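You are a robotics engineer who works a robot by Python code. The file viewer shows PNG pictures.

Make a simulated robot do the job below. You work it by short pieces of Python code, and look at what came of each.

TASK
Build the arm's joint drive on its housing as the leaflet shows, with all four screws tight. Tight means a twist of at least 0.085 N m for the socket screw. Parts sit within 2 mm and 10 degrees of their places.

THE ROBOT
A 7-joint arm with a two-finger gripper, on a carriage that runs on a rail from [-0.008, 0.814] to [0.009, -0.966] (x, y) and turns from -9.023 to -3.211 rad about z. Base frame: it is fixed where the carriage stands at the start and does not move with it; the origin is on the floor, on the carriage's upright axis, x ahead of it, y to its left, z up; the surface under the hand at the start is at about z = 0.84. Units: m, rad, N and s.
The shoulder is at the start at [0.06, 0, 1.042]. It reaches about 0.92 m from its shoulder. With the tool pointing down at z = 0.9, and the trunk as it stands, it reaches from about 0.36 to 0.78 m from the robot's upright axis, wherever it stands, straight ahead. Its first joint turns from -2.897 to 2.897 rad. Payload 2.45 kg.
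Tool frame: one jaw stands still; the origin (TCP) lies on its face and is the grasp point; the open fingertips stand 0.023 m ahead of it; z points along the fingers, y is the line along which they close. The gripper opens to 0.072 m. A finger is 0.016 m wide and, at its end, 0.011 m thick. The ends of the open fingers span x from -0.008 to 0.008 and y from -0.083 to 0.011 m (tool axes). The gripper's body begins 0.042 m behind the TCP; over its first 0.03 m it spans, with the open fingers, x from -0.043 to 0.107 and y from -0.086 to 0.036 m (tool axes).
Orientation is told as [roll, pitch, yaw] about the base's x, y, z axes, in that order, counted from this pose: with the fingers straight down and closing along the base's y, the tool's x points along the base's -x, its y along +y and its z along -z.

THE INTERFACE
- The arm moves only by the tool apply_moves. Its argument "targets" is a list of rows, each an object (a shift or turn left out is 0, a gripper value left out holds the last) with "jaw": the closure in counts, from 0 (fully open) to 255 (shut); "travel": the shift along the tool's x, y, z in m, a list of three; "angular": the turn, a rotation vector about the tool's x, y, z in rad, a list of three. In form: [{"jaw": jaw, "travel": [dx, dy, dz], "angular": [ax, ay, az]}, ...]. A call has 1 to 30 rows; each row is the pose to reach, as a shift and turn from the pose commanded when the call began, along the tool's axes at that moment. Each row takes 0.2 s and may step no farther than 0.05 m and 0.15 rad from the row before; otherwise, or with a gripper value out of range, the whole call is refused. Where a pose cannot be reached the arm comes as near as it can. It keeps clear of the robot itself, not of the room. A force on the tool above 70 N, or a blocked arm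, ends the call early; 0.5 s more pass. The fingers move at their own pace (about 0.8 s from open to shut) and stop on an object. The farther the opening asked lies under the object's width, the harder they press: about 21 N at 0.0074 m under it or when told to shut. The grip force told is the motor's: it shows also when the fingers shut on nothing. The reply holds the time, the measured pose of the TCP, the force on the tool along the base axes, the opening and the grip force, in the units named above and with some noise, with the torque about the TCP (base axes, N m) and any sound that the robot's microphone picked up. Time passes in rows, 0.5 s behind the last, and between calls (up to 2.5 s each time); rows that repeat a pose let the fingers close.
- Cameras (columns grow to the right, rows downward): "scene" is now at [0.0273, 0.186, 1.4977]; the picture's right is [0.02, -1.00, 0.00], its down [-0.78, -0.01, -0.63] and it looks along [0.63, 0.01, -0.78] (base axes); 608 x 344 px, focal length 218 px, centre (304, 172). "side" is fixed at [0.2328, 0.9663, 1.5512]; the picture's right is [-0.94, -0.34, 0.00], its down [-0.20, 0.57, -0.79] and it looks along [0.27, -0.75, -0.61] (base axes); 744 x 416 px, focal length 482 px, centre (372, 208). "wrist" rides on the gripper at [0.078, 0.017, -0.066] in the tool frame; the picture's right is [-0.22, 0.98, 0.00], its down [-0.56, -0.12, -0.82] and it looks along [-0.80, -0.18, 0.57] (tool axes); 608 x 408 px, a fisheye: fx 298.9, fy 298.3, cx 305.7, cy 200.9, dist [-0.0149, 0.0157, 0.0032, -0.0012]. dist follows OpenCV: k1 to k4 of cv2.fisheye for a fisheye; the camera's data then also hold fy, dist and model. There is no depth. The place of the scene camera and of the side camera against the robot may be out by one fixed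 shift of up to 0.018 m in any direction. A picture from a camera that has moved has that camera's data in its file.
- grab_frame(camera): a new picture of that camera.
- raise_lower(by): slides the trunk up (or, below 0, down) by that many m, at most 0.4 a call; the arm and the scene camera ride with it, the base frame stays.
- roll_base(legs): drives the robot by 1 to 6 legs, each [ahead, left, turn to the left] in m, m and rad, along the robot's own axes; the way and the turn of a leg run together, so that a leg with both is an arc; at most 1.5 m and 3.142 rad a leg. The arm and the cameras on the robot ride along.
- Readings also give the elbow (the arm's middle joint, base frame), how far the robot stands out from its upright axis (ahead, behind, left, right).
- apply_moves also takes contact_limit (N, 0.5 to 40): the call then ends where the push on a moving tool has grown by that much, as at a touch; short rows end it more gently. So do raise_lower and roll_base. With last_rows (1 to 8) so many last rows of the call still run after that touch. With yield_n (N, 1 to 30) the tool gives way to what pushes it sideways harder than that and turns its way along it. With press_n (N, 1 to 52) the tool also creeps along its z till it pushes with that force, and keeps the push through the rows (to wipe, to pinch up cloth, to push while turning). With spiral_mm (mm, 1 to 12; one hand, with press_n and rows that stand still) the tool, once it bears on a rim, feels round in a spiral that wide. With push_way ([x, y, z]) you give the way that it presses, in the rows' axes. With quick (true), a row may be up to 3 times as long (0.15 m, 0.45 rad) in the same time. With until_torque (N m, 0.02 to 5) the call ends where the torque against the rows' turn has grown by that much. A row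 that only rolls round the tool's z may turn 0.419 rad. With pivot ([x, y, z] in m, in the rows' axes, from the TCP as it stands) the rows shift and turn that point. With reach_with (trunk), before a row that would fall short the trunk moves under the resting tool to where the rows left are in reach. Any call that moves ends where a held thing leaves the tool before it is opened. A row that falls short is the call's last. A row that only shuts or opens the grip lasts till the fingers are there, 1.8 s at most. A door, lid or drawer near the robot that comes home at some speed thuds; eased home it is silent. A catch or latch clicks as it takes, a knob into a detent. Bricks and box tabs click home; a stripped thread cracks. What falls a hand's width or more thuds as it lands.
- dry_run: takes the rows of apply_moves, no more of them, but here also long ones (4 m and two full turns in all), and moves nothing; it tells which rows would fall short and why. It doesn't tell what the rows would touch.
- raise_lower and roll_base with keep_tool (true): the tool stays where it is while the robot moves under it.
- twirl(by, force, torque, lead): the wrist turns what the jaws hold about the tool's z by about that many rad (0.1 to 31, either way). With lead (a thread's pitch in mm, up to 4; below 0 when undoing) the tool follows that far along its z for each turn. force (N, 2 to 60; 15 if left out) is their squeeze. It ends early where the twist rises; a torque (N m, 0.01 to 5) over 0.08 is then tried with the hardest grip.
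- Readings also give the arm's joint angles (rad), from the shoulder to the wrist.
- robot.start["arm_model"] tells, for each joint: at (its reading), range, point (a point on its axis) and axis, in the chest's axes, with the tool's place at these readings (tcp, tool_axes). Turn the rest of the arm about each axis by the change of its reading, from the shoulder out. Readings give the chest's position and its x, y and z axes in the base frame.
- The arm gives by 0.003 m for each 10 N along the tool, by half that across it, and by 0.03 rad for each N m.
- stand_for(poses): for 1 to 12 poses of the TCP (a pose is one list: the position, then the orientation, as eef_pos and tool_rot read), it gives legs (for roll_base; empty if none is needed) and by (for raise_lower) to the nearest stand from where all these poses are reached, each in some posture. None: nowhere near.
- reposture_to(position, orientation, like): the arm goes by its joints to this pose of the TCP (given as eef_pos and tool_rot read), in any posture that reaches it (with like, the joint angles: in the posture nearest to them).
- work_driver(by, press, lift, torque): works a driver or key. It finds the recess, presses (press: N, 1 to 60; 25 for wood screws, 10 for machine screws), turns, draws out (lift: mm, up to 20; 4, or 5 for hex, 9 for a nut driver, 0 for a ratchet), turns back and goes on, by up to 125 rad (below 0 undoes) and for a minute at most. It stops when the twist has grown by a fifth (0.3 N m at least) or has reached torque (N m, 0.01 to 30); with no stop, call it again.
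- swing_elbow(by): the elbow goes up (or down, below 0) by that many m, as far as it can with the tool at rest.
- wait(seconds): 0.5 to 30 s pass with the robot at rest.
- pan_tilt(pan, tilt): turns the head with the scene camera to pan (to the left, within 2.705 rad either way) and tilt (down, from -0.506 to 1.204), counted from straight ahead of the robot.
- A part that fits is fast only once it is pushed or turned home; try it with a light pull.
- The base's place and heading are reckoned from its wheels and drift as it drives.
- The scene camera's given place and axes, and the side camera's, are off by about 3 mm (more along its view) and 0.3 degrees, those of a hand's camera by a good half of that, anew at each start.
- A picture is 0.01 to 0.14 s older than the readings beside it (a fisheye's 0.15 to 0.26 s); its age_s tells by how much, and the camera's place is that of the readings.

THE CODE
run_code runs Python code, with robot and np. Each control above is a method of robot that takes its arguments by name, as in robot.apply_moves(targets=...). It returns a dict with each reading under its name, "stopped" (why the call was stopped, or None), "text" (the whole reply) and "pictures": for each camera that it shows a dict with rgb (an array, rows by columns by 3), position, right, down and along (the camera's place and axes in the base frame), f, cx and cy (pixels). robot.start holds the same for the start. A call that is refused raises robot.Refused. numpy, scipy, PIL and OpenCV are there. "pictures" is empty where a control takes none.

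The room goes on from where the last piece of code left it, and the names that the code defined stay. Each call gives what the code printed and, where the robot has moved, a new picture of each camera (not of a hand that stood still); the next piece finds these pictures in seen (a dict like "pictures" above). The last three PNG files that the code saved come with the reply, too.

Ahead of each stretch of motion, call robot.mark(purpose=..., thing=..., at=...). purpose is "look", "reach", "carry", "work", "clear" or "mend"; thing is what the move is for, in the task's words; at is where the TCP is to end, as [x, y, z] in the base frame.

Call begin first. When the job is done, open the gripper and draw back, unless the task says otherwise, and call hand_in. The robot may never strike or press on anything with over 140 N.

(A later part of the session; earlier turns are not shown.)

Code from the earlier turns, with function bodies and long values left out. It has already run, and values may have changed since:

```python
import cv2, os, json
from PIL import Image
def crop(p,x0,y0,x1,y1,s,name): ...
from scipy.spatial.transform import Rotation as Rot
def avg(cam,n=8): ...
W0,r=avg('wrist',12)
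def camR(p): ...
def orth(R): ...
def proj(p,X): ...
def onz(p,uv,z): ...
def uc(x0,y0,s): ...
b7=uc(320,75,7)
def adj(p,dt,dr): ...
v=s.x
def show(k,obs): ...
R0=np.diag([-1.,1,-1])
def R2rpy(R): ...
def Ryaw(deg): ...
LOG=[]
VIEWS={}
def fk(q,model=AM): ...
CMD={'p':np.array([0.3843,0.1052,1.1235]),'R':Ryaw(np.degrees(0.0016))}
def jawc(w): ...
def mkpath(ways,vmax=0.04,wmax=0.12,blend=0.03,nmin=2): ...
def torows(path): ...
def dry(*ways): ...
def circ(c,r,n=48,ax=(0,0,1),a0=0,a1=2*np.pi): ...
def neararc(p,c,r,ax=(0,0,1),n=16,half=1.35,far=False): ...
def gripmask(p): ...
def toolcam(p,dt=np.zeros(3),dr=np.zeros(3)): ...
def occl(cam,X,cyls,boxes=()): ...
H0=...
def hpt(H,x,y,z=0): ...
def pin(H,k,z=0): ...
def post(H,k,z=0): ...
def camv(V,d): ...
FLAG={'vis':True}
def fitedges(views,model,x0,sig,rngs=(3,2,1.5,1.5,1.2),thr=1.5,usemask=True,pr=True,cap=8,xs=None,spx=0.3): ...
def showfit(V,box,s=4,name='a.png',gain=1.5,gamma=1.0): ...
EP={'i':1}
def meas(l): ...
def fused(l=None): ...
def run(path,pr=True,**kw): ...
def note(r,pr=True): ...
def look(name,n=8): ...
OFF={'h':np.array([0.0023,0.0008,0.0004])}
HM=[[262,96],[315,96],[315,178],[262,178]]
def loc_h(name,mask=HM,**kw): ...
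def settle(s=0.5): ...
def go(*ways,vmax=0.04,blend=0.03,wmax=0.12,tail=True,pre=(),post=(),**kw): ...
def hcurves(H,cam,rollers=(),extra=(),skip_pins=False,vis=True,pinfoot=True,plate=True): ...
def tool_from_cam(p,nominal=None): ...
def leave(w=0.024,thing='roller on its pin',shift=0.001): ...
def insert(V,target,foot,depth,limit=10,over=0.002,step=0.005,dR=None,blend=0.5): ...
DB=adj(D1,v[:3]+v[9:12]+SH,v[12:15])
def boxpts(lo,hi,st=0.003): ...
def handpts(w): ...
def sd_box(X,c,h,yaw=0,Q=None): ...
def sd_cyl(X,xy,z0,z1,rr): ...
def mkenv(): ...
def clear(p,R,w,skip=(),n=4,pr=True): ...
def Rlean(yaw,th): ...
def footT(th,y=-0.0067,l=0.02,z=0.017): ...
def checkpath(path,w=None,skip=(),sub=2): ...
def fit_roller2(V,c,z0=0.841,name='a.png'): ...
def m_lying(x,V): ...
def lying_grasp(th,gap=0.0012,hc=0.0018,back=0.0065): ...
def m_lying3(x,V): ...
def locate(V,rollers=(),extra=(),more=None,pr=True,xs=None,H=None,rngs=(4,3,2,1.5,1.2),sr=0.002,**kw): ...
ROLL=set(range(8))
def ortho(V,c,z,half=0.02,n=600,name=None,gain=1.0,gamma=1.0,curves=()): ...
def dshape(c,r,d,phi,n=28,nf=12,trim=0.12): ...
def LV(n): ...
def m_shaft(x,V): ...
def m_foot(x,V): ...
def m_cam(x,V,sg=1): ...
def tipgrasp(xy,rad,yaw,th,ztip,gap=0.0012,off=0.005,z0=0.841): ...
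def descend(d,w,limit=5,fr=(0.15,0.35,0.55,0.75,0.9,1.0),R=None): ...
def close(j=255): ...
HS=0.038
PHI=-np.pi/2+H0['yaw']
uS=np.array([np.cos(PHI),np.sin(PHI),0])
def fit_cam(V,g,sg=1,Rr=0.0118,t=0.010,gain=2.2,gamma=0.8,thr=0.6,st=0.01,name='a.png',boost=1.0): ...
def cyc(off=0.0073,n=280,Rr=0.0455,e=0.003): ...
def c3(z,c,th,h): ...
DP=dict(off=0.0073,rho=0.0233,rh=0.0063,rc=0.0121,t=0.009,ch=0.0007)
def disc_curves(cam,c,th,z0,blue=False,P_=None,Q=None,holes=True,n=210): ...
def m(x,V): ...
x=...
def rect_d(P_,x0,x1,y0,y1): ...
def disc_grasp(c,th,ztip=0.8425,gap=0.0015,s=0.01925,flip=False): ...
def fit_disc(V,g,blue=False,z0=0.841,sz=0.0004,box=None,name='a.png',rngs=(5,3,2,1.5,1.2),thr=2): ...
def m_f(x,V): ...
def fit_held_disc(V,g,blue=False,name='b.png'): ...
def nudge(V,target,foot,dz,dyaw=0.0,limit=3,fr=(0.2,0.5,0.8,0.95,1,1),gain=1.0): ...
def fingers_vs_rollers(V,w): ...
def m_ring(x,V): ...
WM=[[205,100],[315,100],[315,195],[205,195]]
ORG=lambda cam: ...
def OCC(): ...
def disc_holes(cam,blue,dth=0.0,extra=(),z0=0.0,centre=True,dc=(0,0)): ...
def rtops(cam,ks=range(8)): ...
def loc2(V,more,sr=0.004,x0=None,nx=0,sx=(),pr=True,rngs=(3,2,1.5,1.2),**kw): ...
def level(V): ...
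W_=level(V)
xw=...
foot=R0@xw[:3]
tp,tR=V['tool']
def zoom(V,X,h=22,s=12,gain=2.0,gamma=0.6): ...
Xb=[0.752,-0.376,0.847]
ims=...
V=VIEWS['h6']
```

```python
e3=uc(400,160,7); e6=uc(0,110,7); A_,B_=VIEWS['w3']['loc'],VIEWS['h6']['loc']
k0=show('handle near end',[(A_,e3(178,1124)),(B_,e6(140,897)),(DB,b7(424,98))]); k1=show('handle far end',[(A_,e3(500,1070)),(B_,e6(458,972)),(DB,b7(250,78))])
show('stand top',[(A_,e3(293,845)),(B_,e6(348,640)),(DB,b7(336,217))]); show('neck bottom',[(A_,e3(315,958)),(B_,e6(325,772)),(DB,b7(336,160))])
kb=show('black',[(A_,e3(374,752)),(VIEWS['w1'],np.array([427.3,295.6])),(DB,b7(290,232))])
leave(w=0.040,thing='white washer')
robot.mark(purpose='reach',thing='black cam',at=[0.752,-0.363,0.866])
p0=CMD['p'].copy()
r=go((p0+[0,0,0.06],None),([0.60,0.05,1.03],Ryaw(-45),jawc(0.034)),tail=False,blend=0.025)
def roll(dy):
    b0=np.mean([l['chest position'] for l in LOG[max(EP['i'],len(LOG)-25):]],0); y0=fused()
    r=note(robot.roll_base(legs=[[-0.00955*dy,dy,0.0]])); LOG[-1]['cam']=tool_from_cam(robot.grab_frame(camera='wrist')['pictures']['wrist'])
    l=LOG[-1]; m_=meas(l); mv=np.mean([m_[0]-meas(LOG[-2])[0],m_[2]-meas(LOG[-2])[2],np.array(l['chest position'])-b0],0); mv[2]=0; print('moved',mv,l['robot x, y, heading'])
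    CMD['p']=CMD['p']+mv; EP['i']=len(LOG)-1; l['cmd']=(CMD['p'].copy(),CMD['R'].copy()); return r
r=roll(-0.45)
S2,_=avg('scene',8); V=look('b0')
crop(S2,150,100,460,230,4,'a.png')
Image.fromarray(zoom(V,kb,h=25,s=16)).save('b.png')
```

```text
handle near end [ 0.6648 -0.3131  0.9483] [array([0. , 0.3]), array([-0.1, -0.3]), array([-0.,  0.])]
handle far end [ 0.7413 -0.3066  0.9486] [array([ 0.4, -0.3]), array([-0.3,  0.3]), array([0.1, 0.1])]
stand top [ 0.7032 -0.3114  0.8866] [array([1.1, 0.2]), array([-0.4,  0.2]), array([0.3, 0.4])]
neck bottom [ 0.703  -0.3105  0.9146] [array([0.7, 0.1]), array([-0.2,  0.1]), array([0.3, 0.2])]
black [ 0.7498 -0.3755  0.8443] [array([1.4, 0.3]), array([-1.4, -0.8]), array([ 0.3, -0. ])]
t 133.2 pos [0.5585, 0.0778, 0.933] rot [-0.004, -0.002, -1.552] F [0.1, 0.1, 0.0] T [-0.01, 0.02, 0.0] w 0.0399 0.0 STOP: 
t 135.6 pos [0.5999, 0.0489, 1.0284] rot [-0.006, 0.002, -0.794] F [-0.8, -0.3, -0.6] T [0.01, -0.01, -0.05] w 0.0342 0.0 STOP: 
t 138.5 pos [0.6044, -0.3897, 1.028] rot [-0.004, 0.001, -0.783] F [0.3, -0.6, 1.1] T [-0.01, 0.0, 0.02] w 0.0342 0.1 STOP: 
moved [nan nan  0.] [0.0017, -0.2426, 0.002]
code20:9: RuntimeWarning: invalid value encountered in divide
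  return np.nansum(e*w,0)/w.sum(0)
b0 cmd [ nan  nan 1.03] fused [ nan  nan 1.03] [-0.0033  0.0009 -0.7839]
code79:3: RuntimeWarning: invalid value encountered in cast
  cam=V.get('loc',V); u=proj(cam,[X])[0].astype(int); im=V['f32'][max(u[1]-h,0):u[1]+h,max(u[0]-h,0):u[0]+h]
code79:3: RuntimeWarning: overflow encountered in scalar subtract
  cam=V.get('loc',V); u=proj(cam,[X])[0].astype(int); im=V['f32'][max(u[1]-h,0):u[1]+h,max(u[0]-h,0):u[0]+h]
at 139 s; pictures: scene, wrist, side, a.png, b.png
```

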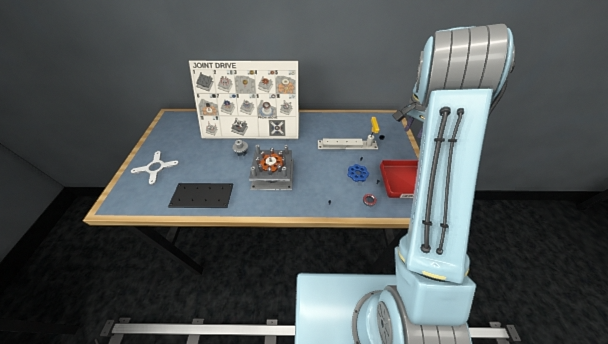

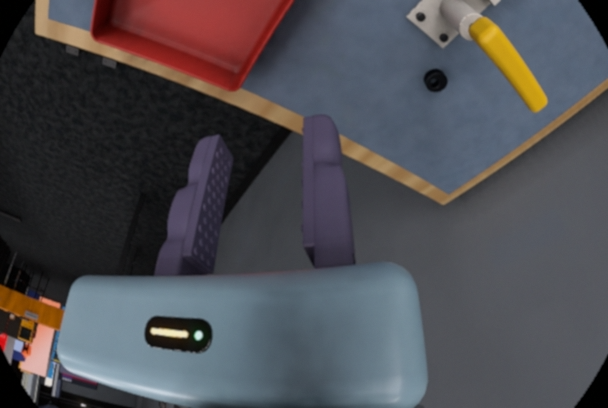

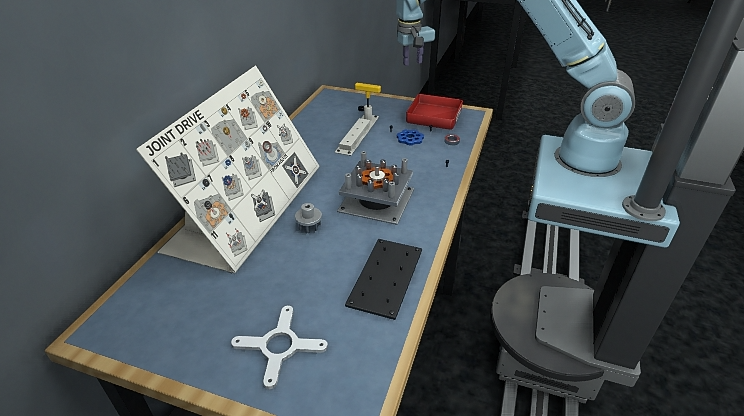

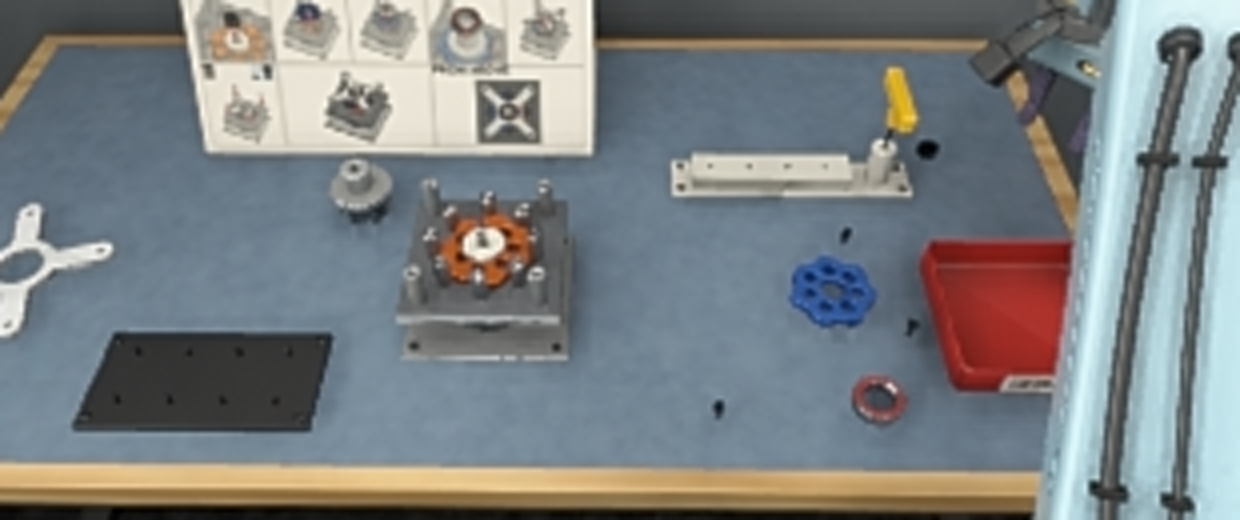

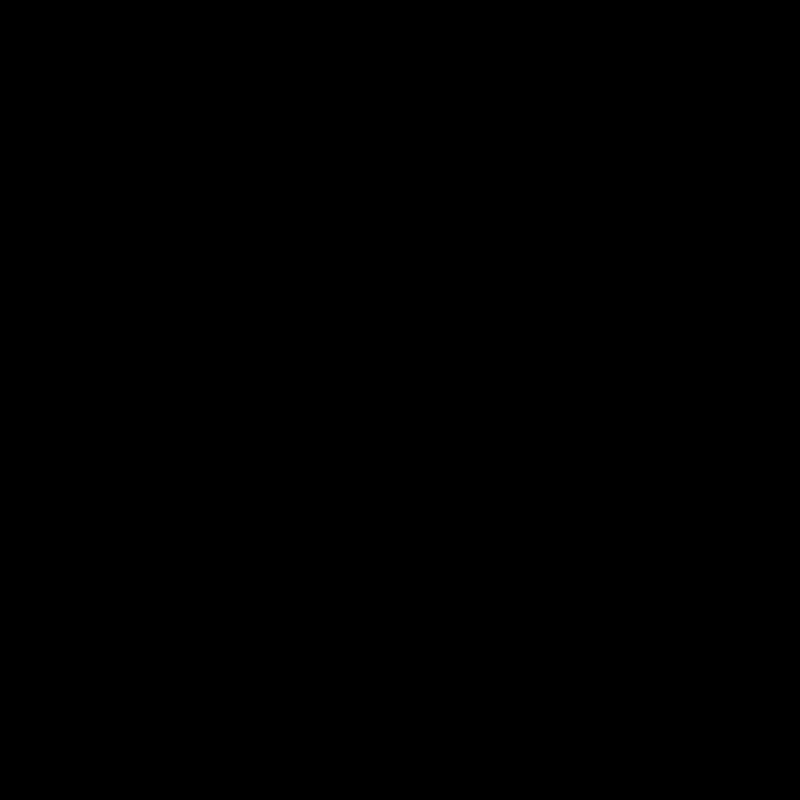

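```python
l=LOG[-1]; lp=LOG[-2]; b0=np.mean([q['chest position'] for q in LOG[-26:-1]],0)
print(l['chest position'],b0,l['chest axes'],lp['chest axes'],[np.round(np.mean([q['robot x, y, heading'] for q in LOG[-26:-1]],0),4)])
mv=np.mean([np.subtract(l['eef_pos'],lp['eef_pos']),np.array(l['chest position'])-b0],0); mv[2]=0; print(mv)
CMD['p']=np.array([0.60,0.05,1.03])+mv; EP['i']=len(LOG)-1; l['cmd']=(CMD['p'].copy(),CMD['R'].copy())
_run=run
def run(path,pr=True,**kw):
    r=_run(path,pr,**kw); LOG[-1]['cam']=tool_from_cam(robot.grab_frame(camera='wrist')['pictures']['wrist']); return r
def roll(dy):
    b0=np.mean([l['chest position'] for l in LOG[max(EP['i'],len(LOG)-25):]],0)
    r=note(robot.roll_base(legs=[[-0.00955*dy,dy,0.0]])); LOG[-1]['cam']=tool_from_cam(robot.grab_frame(camera='wrist')['pictures']['wrist'])
    l=LOG[-1]; m_=meas(l); mp=meas(LOG[-2]); mv=np.nanmean([m_[0]-mp[0],m_[2]-mp[2],np.array(l['chest position'])-b0],0); mv[2]=0; print('moved',mv,l['robot x, y, heading'],l['chest axes'][0])
    CMD['p']=CMD['p']+mv; EP['i']=len(LOG)-1; l['cmd']=(CMD['p'].copy(),CMD['R'].copy()); return r
V=look('b0',16)
Image.fromarray(zoom(V,onz(V,[435,80],0.846)[0],h=25,s=16)).save('b.png')
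print('black',onz(V,[435.2,80.0],0.846))
SB=adj(S2,v[:3]+v[3:6],v[6:9]); e4=uc(150,100,4)
for k,uv in ((0,(431,187)),(1,(411,272)),(2,(537,273)),(3,(545,187))): print(onz(SB,e4(*uv),0.9366)[0]-post(H0,k,0.036))
```

```text
[0.0021, -0.243, 1.0414] [-0.0011  0.1983  1.0419] [[1.0, 0.0022, 0.0], [-0.0022, 1.0, 0.0001], [0.0, -0.0001, 1.0]] [[1.0, -0.0017, 0.0], [0.0017, 1.0, 0.0], [0.0, 0.0, 1.0]] [array([-0.0018,  0.1974, -0.002 ])]
[ 0.0039 -0.4399  0.    ]
b0 cmd [ 0.6039 -0.3899  1.03  ] fused [ 0.6039 -0.3899  1.03  ] [-0.0033  0.0009 -0.7839]
black [[ 0.7483 -0.3755  0.846 ]]
[-0.0049 -0.0066  0.0001]
[-0.0012 -0.0046  0.0001]
[-0.0008 -0.0052  0.0001]
[-0.0035 -0.0054  0.0001]
at 139 s; pictures: b.png
```

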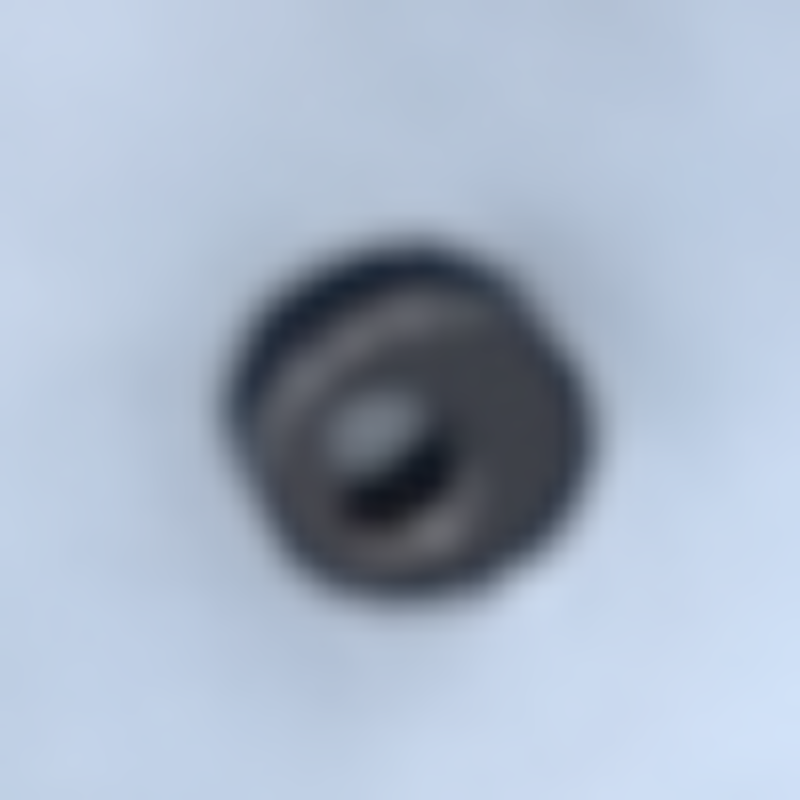

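```python
OFF['h']=np.array([-0.002,-0.005,0]); ENV=mkenv()
for k in ('r5','r6'): del ENV[k]
ENV['block']=lambda X: sd_box(X,np.array([0.701,-0.218,0.85]),np.array([0.023,0.125,0.014]))
ENV['key']=lambda X: np.minimum(sd_box(X,np.array([0.702,-0.311,0.9485]),np.array([0.041,0.008,0.01]),0.085),sd_cyl(X,[0.702,-0.312],0.84,0.94,0.011))
ENV['tray']=lambda X: sd_box(X,np.array([0.50,-0.40,0.857]),np.array([0.072,0.075,0.017]))
R=Ryaw(12); ftb=np.array([0,-0.0135,0.0248]); pg=np.array([0.7485,-0.3755,0.841])-R@ftb; clear(pg,R,0.034,skip=('table',))
ways=[([0.70,-0.385,1.0],Ryaw(-5)),(pg+[0,-0.004,0.10],R),(pg+[0,0,0.016],R)]
path=mkpath(ways,blend=0.02); assert checkpath(path,skip=('table',))>8
print(robot.dry_run(targets=torows(path+[(pg,R,135)]))['text'])
r=go(*ways,blend=0.02); settle()
V=look('b1',32)
Image.fromarray(zoom(V,[0.7485,-0.3755,0.848],h=42,s=11,gain=2.5,gamma=0.7)).save('a.png')
ortho(V,[0.7485,-0.3755],0.8503,0.018,800,name='b.png',gain=3,gamma=0.7)
```

```text
[(9.0, 'wrist', 'key'), (10.7, 'fix', 'block'), (19.2, 'body', 'key'), (23.4, 'cam', 'key')]
path clearance (9.0, 'wrist', 'key', 12, array([ 0.746, -0.362,  0.882]))
every row is in reach
t 142.0 pos [0.7464, -0.362, 0.8775] rot [-0.002, 0.0, 0.21] F [0.4, 0.2, -0.5] T [0.02, -0.01, -0.01] w 0.0342 0.1 STOP: 
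t 142.5 pos [0.7464, -0.3619, 0.8777] rot [-0.002, 0.0, 0.21] F [0.7, 0.1, 0.4] T [0.0, 0.0, -0.01] w 0.0342 0.0 STOP: 
   | mean force: [0.16, -0.01, 0.16]
b1 cmd [ 0.7457 -0.3623  0.8818] fused [ 0.7458 -0.3624  0.8816] [-0.0015  0.0002  0.2097]
at 142 s; pictures: scene, wrist, side, a.png, b.png
```

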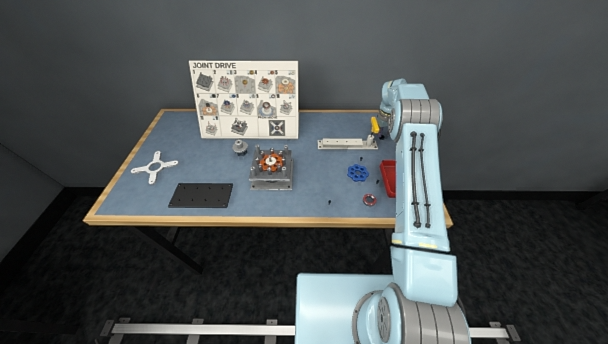

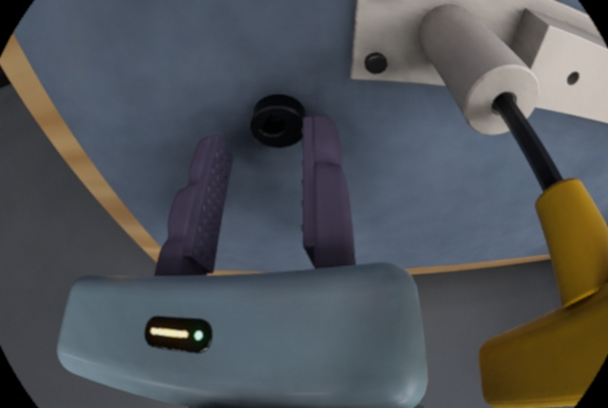

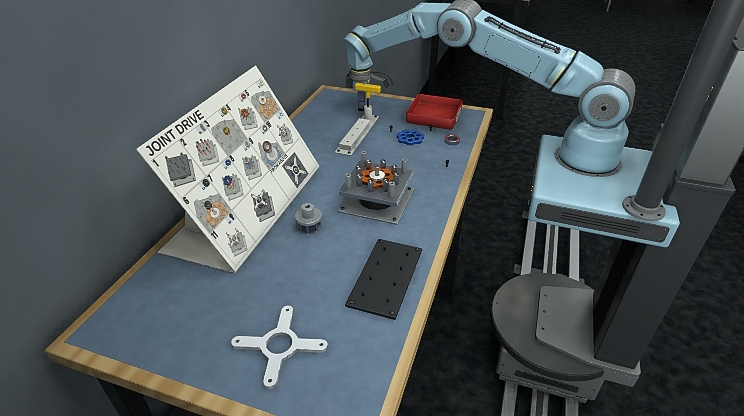

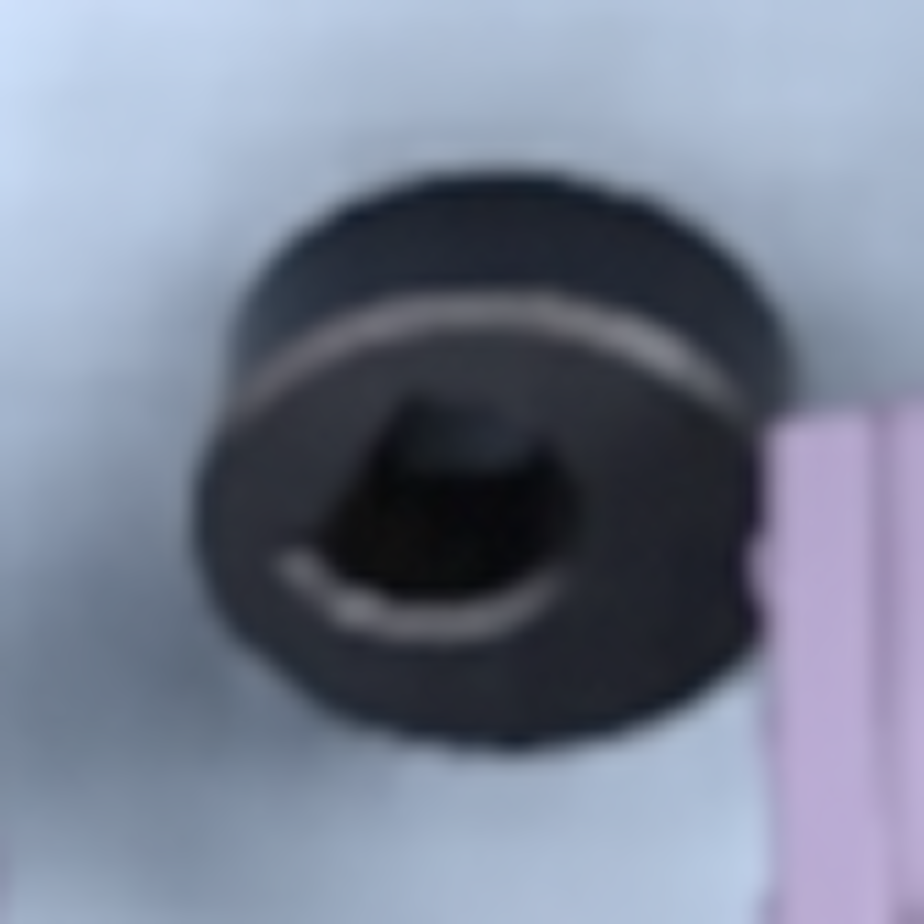

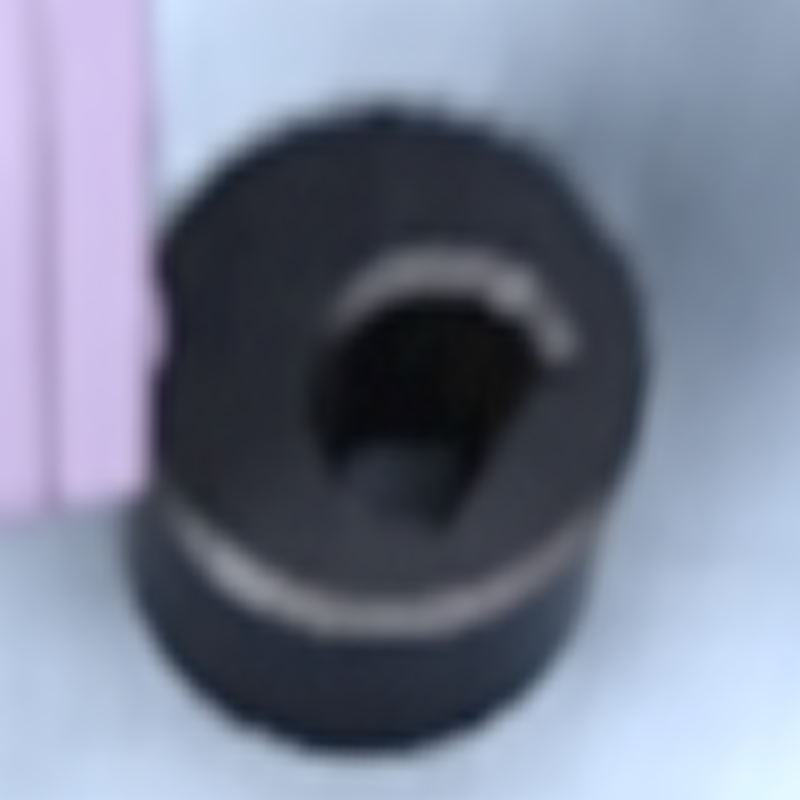

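```python
import inspect
V=VIEWS['b1']
from PIL import Image
a=V['f32'] if 'f32' in V else V['rgb']
im=np.clip((a/255.)**0.6*255,0,255).astype(np.uint8)
Image.fromarray(im).resize((1216,816),Image.LANCZOS).save('b1.png')
```

```text
at 142 s; pictures: b1.png
```

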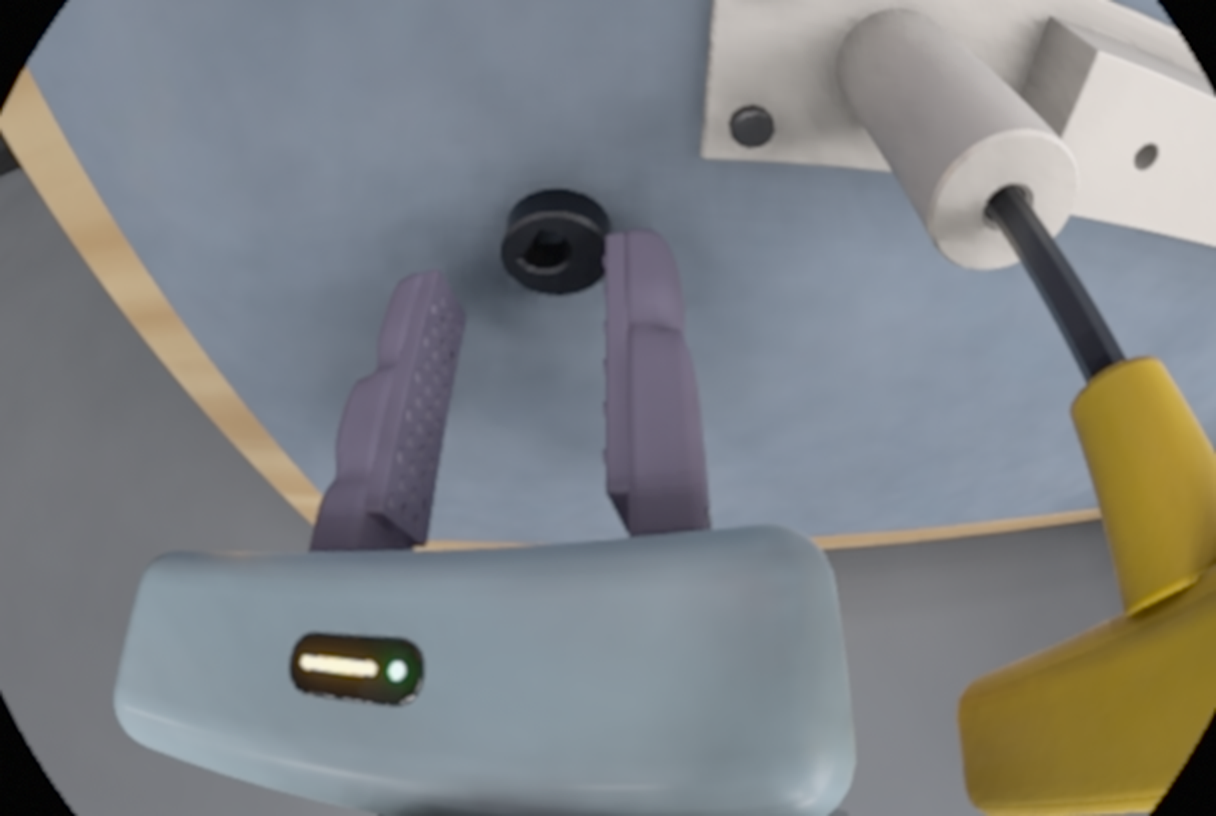

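```python
V=VIEWS['b1']; tp,tR=V['fp']
Vq=dict(V); Vq['gm']=gripmask(V); Vq['f32']=255*(V['f32']/255)**0.55
def mcam2(x,Vq,sg=-1):
    c=x[:3]; up=np.array([0,0,1.]); t=x[4]; ch=x[8]
    u=np.array([np.cos(x[3]),np.sin(x[3]),0]); h=-sg*0.003*u
    A=[c+q for q in dshape(h+[0,0,t-ch],x[6],x[7],x[3],n=36,nf=16)]
    return [neararc(Vq,c+up*(t-0.0007),x[5],up,far=True,half=1.5,n=30),neararc(Vq,c+up*0.0007,x[5],up,half=1.5,n=30)]+A
c0=onz(V,(278,124),0.851); print(c0)
x=fitedges([Vq],mcam2,[c0[0],c0[1],0.841,np.radians(-118),0.0098,0.01175,0.0053,0.003,0.0008],[0.003,0.003,0.004,0.15,0.0002,0.00007,0.0002,0.0002,0.0002],rngs=(4,3,2.5,2,1.5,1.2,1.0),thr=0.5,cap=4)
showfit(Vq,(240,85,315,155),s=12,gain=1.8,gamma=1.0,name='a.png')
print(np.degrees(x[3]),'foot in tool',tR.T@(x[:3]-tp))
ortho(V,x[:2],x[2]+0.0098,half=0.016,n=640,name='b.png',gain=4,gamma=0.8)
print(LOG[-1]['eef_pos'],fk(LOG[-1]['joint angles'])[0],fused())
```

```text
[[ 0.7474 -0.3743  0.851 ]]
Traceback (most recent call last):
  File "code85", line 9, in <module>
    x=fitedges([Vq],mcam2,[c0[0],c0[1],0.841,np.radians(-118),0.0098,0.01175,0.0053,0.003,0.0008],[0.003,0.003,0.004,0.15,0.0002,0.00007,0.0002,0.0002,0.0002],rngs=(4,3,2.5,2,1.5,1.2,1.0),thr=0.5,cap=4)
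                                 ~~^^^
IndexError: index 1 is out of bounds for axis 0 with size 1
at 142 s; pictures: none, as the robot has not moved
```

```python
c0=c0.ravel()
x=fitedges([Vq],mcam2,[c0[0],c0[1],0.841,np.radians(-118),0.0098,0.01175,0.0053,0.003,0.0008],[0.003,0.003,0.004,0.15,0.0002,0.00007,0.0002,0.0002,0.0002],rngs=(4,3,2.5,2,1.5,1.2,1.0),thr=0.5,cap=4)
showfit(Vq,(240,85,315,155),s=12,gain=1.8,gamma=1.0,name='a.png')
print(np.degrees(x[3]),'foot in tool',tR.T@(x[:3]-tp))
ortho(V,x[:2],x[2]+0.0098,half=0.016,n=640,name='b.png',gain=4,gamma=0.8)
print(LOG[-1]['eef_pos'],fk(LOG[-1]['joint angles'])[0],fused())
```

```text
fit [  749.7   -374.74   841.54 -2113.59     9.67    11.77     5.36     3.04     1.11] 
 sd [ 0.5   0.09  0.65 16.66  0.15  0.07  0.05  0.06  0.1 ] n 97 med px 0.15
-121.09994789010466 foot in tool [-0.0013 -0.0129  0.0401]
[0.7464, -0.3619, 0.8777] [ 0.7448 -0.1213 -0.1626] [ 0.7458 -0.3624  0.8815]
at 142 s; pictures: a.png, b.png
```

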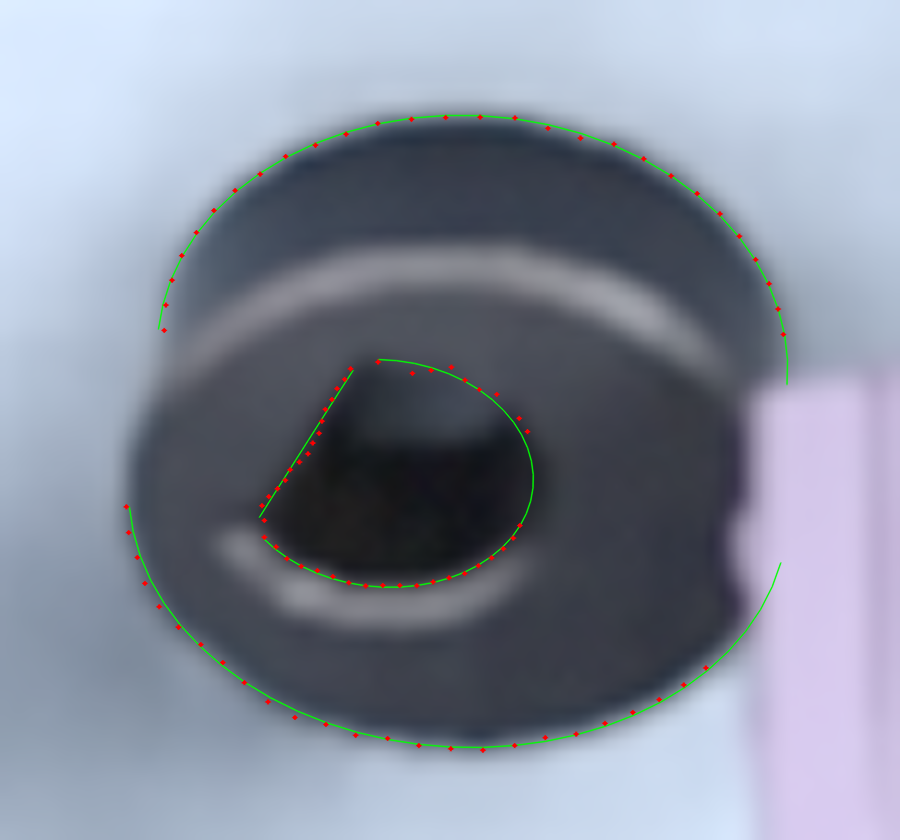

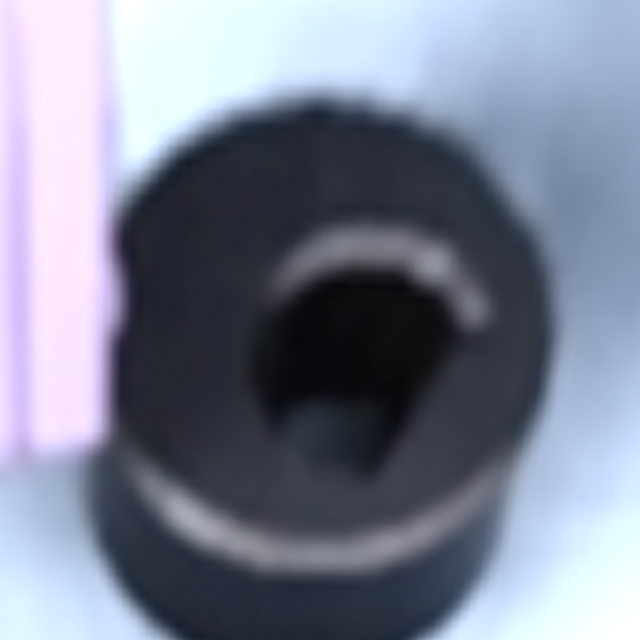

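```python
foot=tR.T@(x[:3]-tp); PHI_B=x[3]
d=tR@(foot-np.array([0.0002,-0.0131,0.0250])); print(d)
robot.mark(purpose='reach',thing='black cam',at=list(CMD['p']+d))
r=descend(d,0.032,limit=5)
print(r['stopped'])
if r['stopped'] is None:
    r=close(255)
    print(LOG[-1])
```

```text
[ 0.0014  0.0005 -0.0151]
t 144.1 pos [0.7494, -0.3614, 0.8628] rot [-0.002, 0.002, 0.21] F [-0.2, -0.4, 0.1] T [0.02, -0.01, -0.03] w 0.0316 0.1 STOP: 
None
t 144.8 pos [0.7494, -0.3615, 0.8628] rot [-0.002, 0.002, 0.21] F [0.0, 0.4, -0.4] T [0.02, 0.03, 0.01] w 0.0233 21.1 STOP: 
   | mean force: [-0.36, 0.17, 0.56]
{'stopped': None, 'text': "time_s: 144.8\neef_pos: [0.7494, -0.3615, 0.8628]\ntool_rot: [-0.002, 0.002, 0.21]\nft_force: [0.0, 0.4, -0.4]\nmean force: [-0.36, 0.17, 0.56]\nft_torque: [0.02, 0.03, 0.01]\nwidth: 0.0233\nfinger_force: 21.1\njoint angles: [0.133, 1.192, -0.108, 0.848, -0.253, 1.304, -0.798]\nelbow: [0.4492, -0.2977, 1.1556]\njoints allow a turn about the tool's z of: [4.363, -2.443]\ntrunk travel left (down, up): [-0.525, 0.065]\nrobot x, y, heading: [0.0017, -0.2431, 0.002]\nstands out: [0.81, 0.228, 1.267, 0.934]\nchest position: [0.0021, -0.2434, 1.0414]\nchest axes: [[1.0, 0.0023, 0.0], [-0.0023, 1.0, 0.0], [0.0, 0.0, 1.0]]\nhead pan, tilt: [0.016, 0.892]", 'time_s': 144.8, 'eef_pos': [0.7494, -0.3615, 0.8628], 'tool_rot': [-0.002, 0.002, 0.21], 'ft_force': [0.0, 0.4, -0.4], 'mean force': [-0.36, 0.17, 0.56], 'ft_torque': [0.02, 0.03, 0.01], 'width': 0.0233, 'finger_force': 21.1, 'joint angles': [0.133, 1.192, -0.108, 0.848, -0.253, 1.304, -0.798], 'elbow': [0.4492, -0.2977, 1.1556], "joints allow a turn about the tool's z of": [4.363, -2.443], 'trunk travel left (down, up)': [-0.525, 0.065], 'robot x, y, heading': [0.0017, -0.2431, 0.002], 'stands out': [0.81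, 0.228, 1.267, 0.934], 'chest position': [0.0021, -0.2434, 1.0414], 'chest axes': [[1.0, 0.0023, 0.0], [-0.0023, 1.0, 0.0], [0.0, 0.0, 1.0]], 'head pan, tilt': [0.016, 0.892], 'cmd': (array([ 0.7471, -0.3618,  0.8667]), array([[-0.9781, -0.2079,  0.    ],
       [-0.2079,  0.9781,  0.    ],
       [ 0.    ,  0.    , -1.    ]])), 'cam': (array([ 0.7489, -0.3616,  0.8628]), array([[-0.9777, -0.2101,  0.0006],
       [-0.2101,  0.9777, -0.0011],
       [-0.0003, -0.0012, -1.    ]]))}
at 145 s; pictures: scene, wrist, side
```

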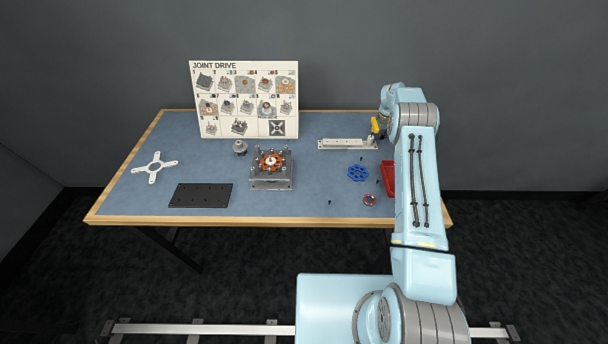

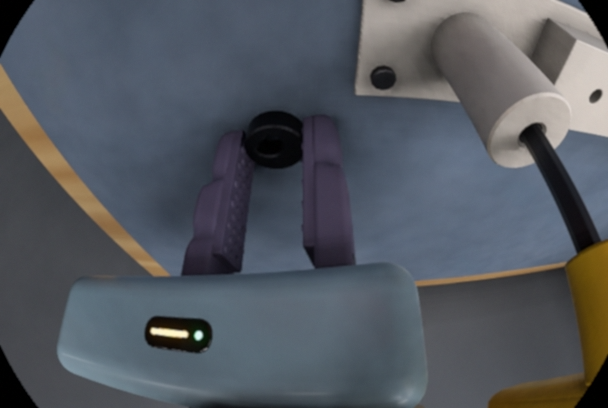

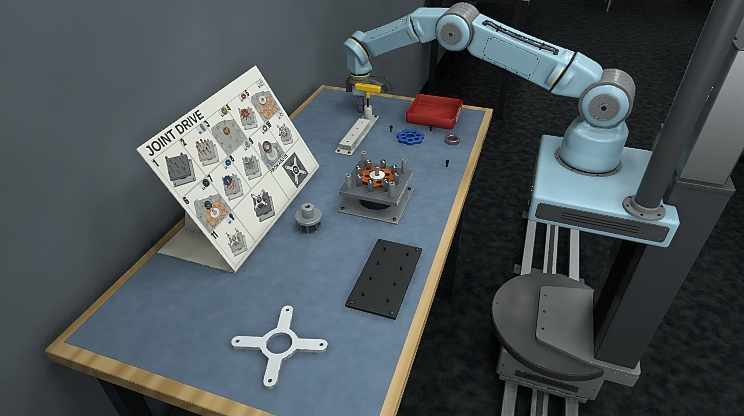

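```python
V=look('b2',32); tp,tR=V['fp']
Vq=dict(V); Vq['gm']=gripmask(V); Vq['f32']=255*(V['f32']/255)**0.55
c0=tp+tR@np.array([0.0002,-0.0121,0.025])
x=fitedges([Vq],mcam2,[c0[0],c0[1],c0[2],PHI_B,0.0097,0.01177,0.00535,0.00304,0.001],[0.002,0.002,0.002,0.1,0.0002,0.00007,0.0001,0.0001,0.0002],rngs=(4,3,2.5,2,1.5,1.2,1.0),thr=0.5,cap=4)
showfit(Vq,(240,100,315,175),s=12,gain=1.8,gamma=1.0,name='a.png')
print(np.degrees(x[3]),'foot in tool',tR.T@(x[:3]-tp))
print(list(ENV.keys()) if isinstance(ENV,dict) else type(ENV)); print(OFF, PHI, HS, H0)
```

```text
b2 cmd [ 0.7471 -0.3618  0.8667] fused [ 0.7475 -0.3617  0.8666] [-0.0011  0.0007  0.2105]
fit [  749.37  -374.13   840.93 -2180.29     9.89    11.78     5.34     2.89     0.91] 
 sd [ 0.47  0.09  0.56 14.19  0.15  0.06  0.05  0.06  0.09] n 85 med px 0.13
-124.9211548525388 foot in tool [ 0.0008 -0.0125  0.0257]
['table', 'plate', 'foot', 'motorcan', 'shaft', 'post0', 'post1', 'post2', 'post3', 'pin0', 'pin1', 'pin2', 'pin3', 'pin4', 'pin5', 'pin6', 'pin7', 'leaflet', 'rack', 'hub', 'block', 'key', 'tray']
{'h': array([-0.002, -0.005,  0.   ]), 'd': array([0.0027, 0.0009, 0.    ])} -1.5617963267948967 0.038 {'cx': 0.5387, 'cy': 0.079, 'zp': 0.9005, 'yaw': 0.009, 'half': np.float64(0.06933730374655396), 'post': np.float64(0.05153537066414548), 'rpost': np.float64(0.006991015039495184), 'hpost': np.float64(0.03605751364193326), 'rhole': np.float64(0.0030492629442023787), 'rc': np.float64(0.04545548499056914), 'rpin': np.float64(0.0029121386413840087), 'hpin': 0.026, 'rsh': 0.004, 'hsh': 0.0358, 'bhalf': 0.0725, 'zb': 0.845, 'bolt': 0.0635, 'th': 0.012, 'ch': np.float64(0.0021584983774288954)}
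at 145 s; pictures: a.png
```

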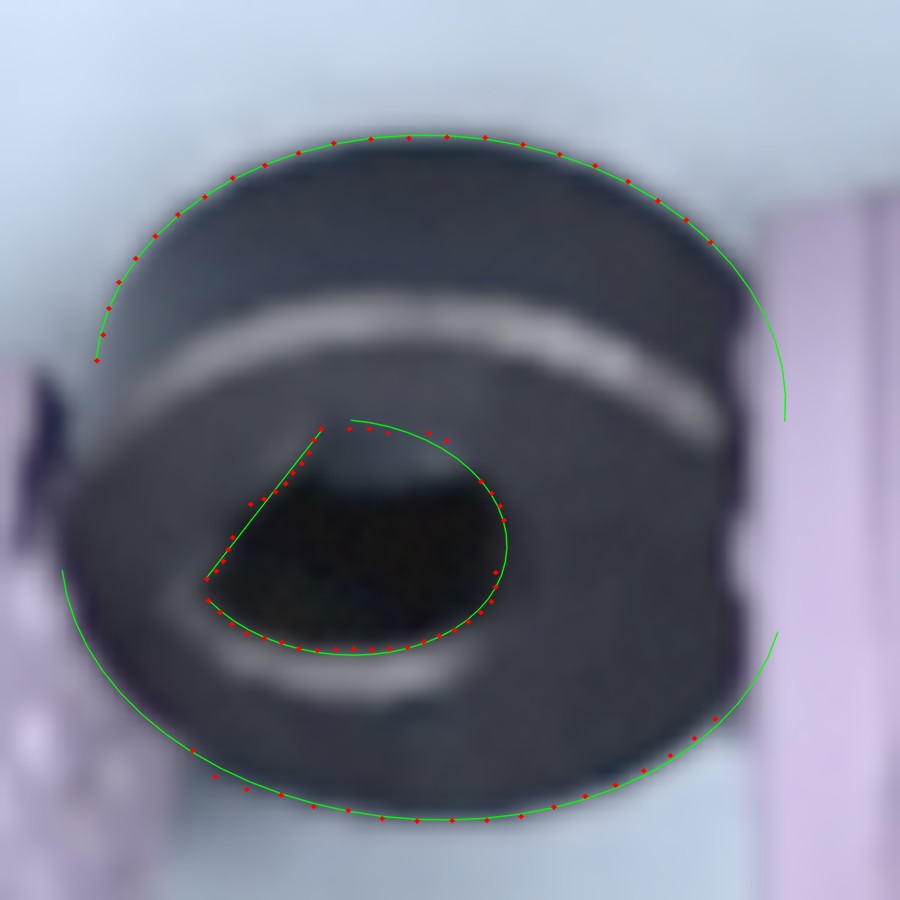

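```python
phi_now=np.radians(-123.5)
Rn=CMD['R']; camfoot=np.array([0.0005,-0.0122,0.0254])
holefoot=camfoot+Rn.T@(0.003*np.array([np.cos(phi_now),np.sin(phi_now),0])); print(holefoot)
yawp=12+np.degrees(PHI-phi_now); Rp=Ryaw(yawp); print(yawp)
ph=hpt(H0,0,0,HS+0.008)+OFF['h']-Rp@holefoot
p0=CMD['p'].copy()
ways=[(p0+[-0.001,-0.004,0.05],None),(p0+[-0.012,-0.004,0.145],None),(np.r_[0.60,-0.12,1.03],Ryaw(32)),(ph+[0,-0.005,0.04],Rp),(ph,Rp)]
path=mkpath(ways,vmax=0.04,blend=0.03,wmax=0.12); print(len(path)); c=checkpath(path,w=0.024,skip=('table',))
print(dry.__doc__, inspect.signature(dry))
if c>5:
    robot.mark(purpose='carry',thing='black cam',at=list(ph))
    r=go(*ways)
    settle()
    V=loc_h('b3',mask=HM)
```

```text
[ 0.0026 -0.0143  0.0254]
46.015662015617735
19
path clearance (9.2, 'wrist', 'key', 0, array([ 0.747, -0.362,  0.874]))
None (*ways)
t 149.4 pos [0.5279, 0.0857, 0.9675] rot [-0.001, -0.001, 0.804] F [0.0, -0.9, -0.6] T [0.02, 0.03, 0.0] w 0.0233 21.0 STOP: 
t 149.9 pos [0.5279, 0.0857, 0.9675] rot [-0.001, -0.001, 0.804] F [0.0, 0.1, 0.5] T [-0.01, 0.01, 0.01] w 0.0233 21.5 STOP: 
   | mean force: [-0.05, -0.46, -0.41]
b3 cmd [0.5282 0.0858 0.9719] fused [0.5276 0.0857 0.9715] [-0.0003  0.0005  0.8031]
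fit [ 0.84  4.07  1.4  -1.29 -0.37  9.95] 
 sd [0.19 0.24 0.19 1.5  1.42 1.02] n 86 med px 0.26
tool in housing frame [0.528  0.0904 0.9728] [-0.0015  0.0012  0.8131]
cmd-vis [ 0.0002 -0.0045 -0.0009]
at 150 s; pictures: scene, wrist, side, a.png
```

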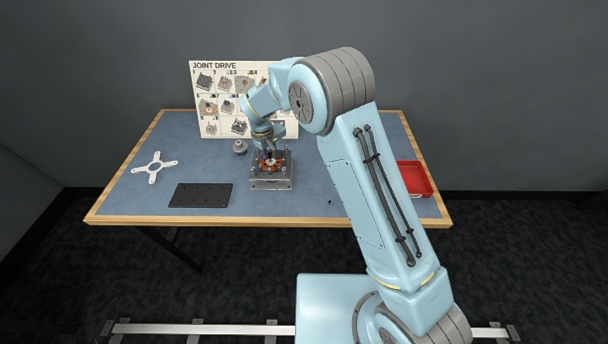

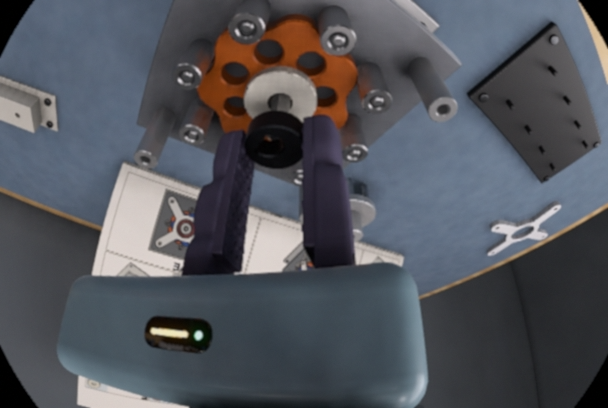

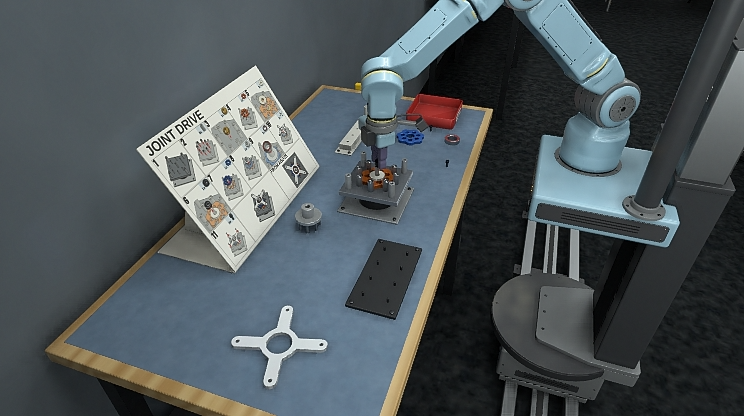

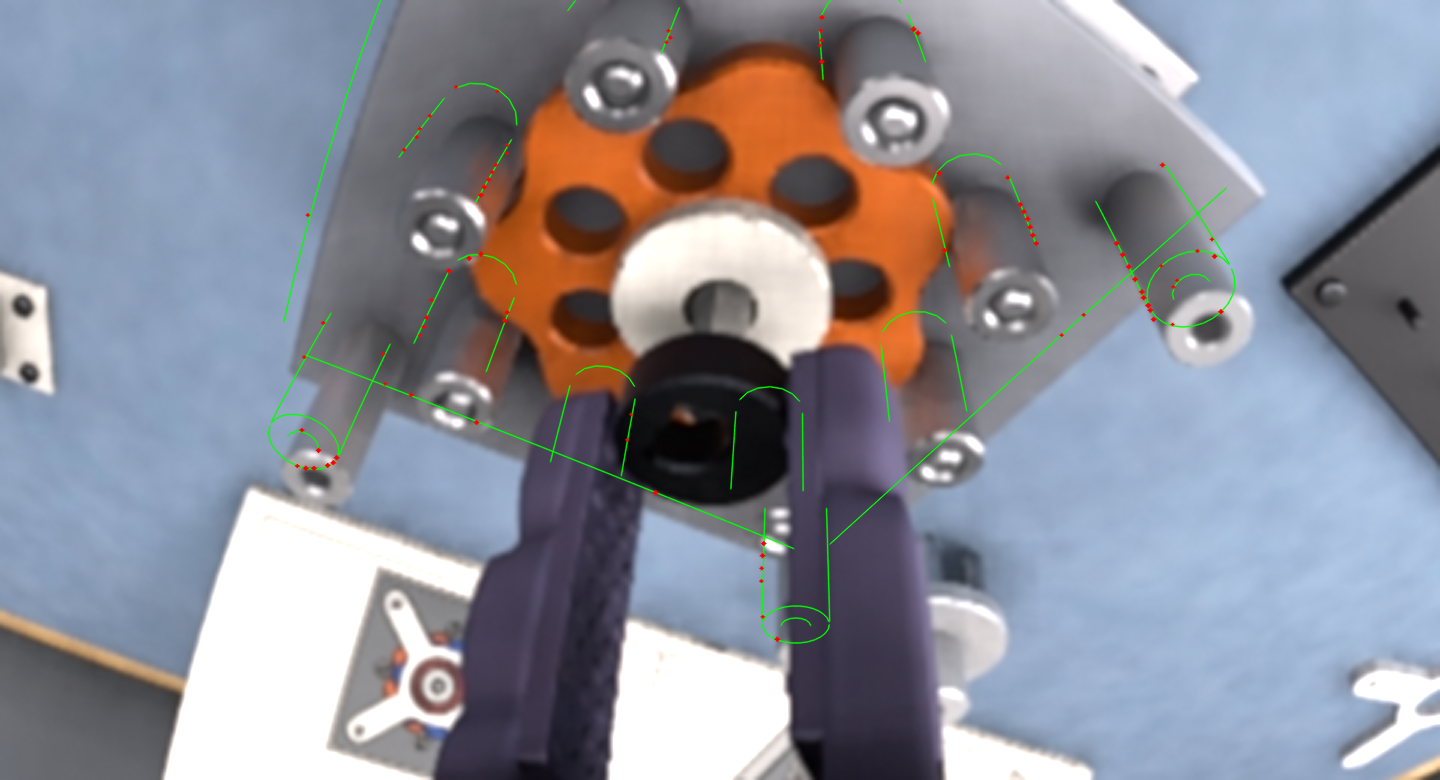

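```python
from scipy.optimize import least_squares
V=VIEWS['b3']
def f3(u): return (np.array(u,float)+0.5)/3-0.5+[40,0]
obs=[f3(u) for u in [(1209,328),(316,480),(622,85),(897,122),(1012,305),(948,459),(442,228),(455,402)]]
cands=[post(H0,k)*[1,1,0]+[0,0,0.9365] for k in range(4)]+[pin(H0,k)*[1,1,0]+[0,0,0.9265] for k in range(8)]
pc=proj(V,np.array(cands)); P=np.array([cands[np.argmin(np.linalg.norm(pc-o+[3,10],axis=1))] for o in obs]); print(P)
def res(x): return np.r_[(proj(camv(V,x),P)-np.array(obs)).ravel(),x[3:]/0.004*0.3]
s=least_squares(res,np.zeros(6),x_scale=1e-3); print(s.x*1000,s.fun.round(1))
locate(V,rollers=ROLL,xs=s.x); print('cmd-vis',CMD['p']-V['tool'][0]); showfit(V,(40,0,520,260),s=3)
```

```text
[[0.4867 0.1301 0.9365]
 [0.5907 0.0279 0.9365]
 [0.5068 0.0466 0.9265]
 [0.4932 0.0786 0.9265]
 [0.5063 0.1109 0.9265]
 [0.5383 0.1245 0.9265]
 [0.5391 0.0335 0.9265]
 [0.5711 0.0471 0.9265]]
[-1.1527 -0.3105 -3.1974  4.0675 -0.7777  3.8794] [ 0.  -0.2 -0.1 -0.7 -0.1 -0.7 -0.2  0.3  0.7 -0.4 -0.9  0.4 -0.3  0.5  1.   0.8  0.3 -0.1  0.3]
fit [-1.45  0.46 -3.61 -0.49 -2.16  1.37] 
 sd [0.1  0.11 0.08 0.68 0.73 0.46] n 232 med px 0.23
tool in housing frame [0.5263 0.0862 0.968 ] [-0.0022 -0.0006  0.8045]
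cmd-vis [ 0.002  -0.0004  0.0039]
at 150 s; pictures: a.png
```

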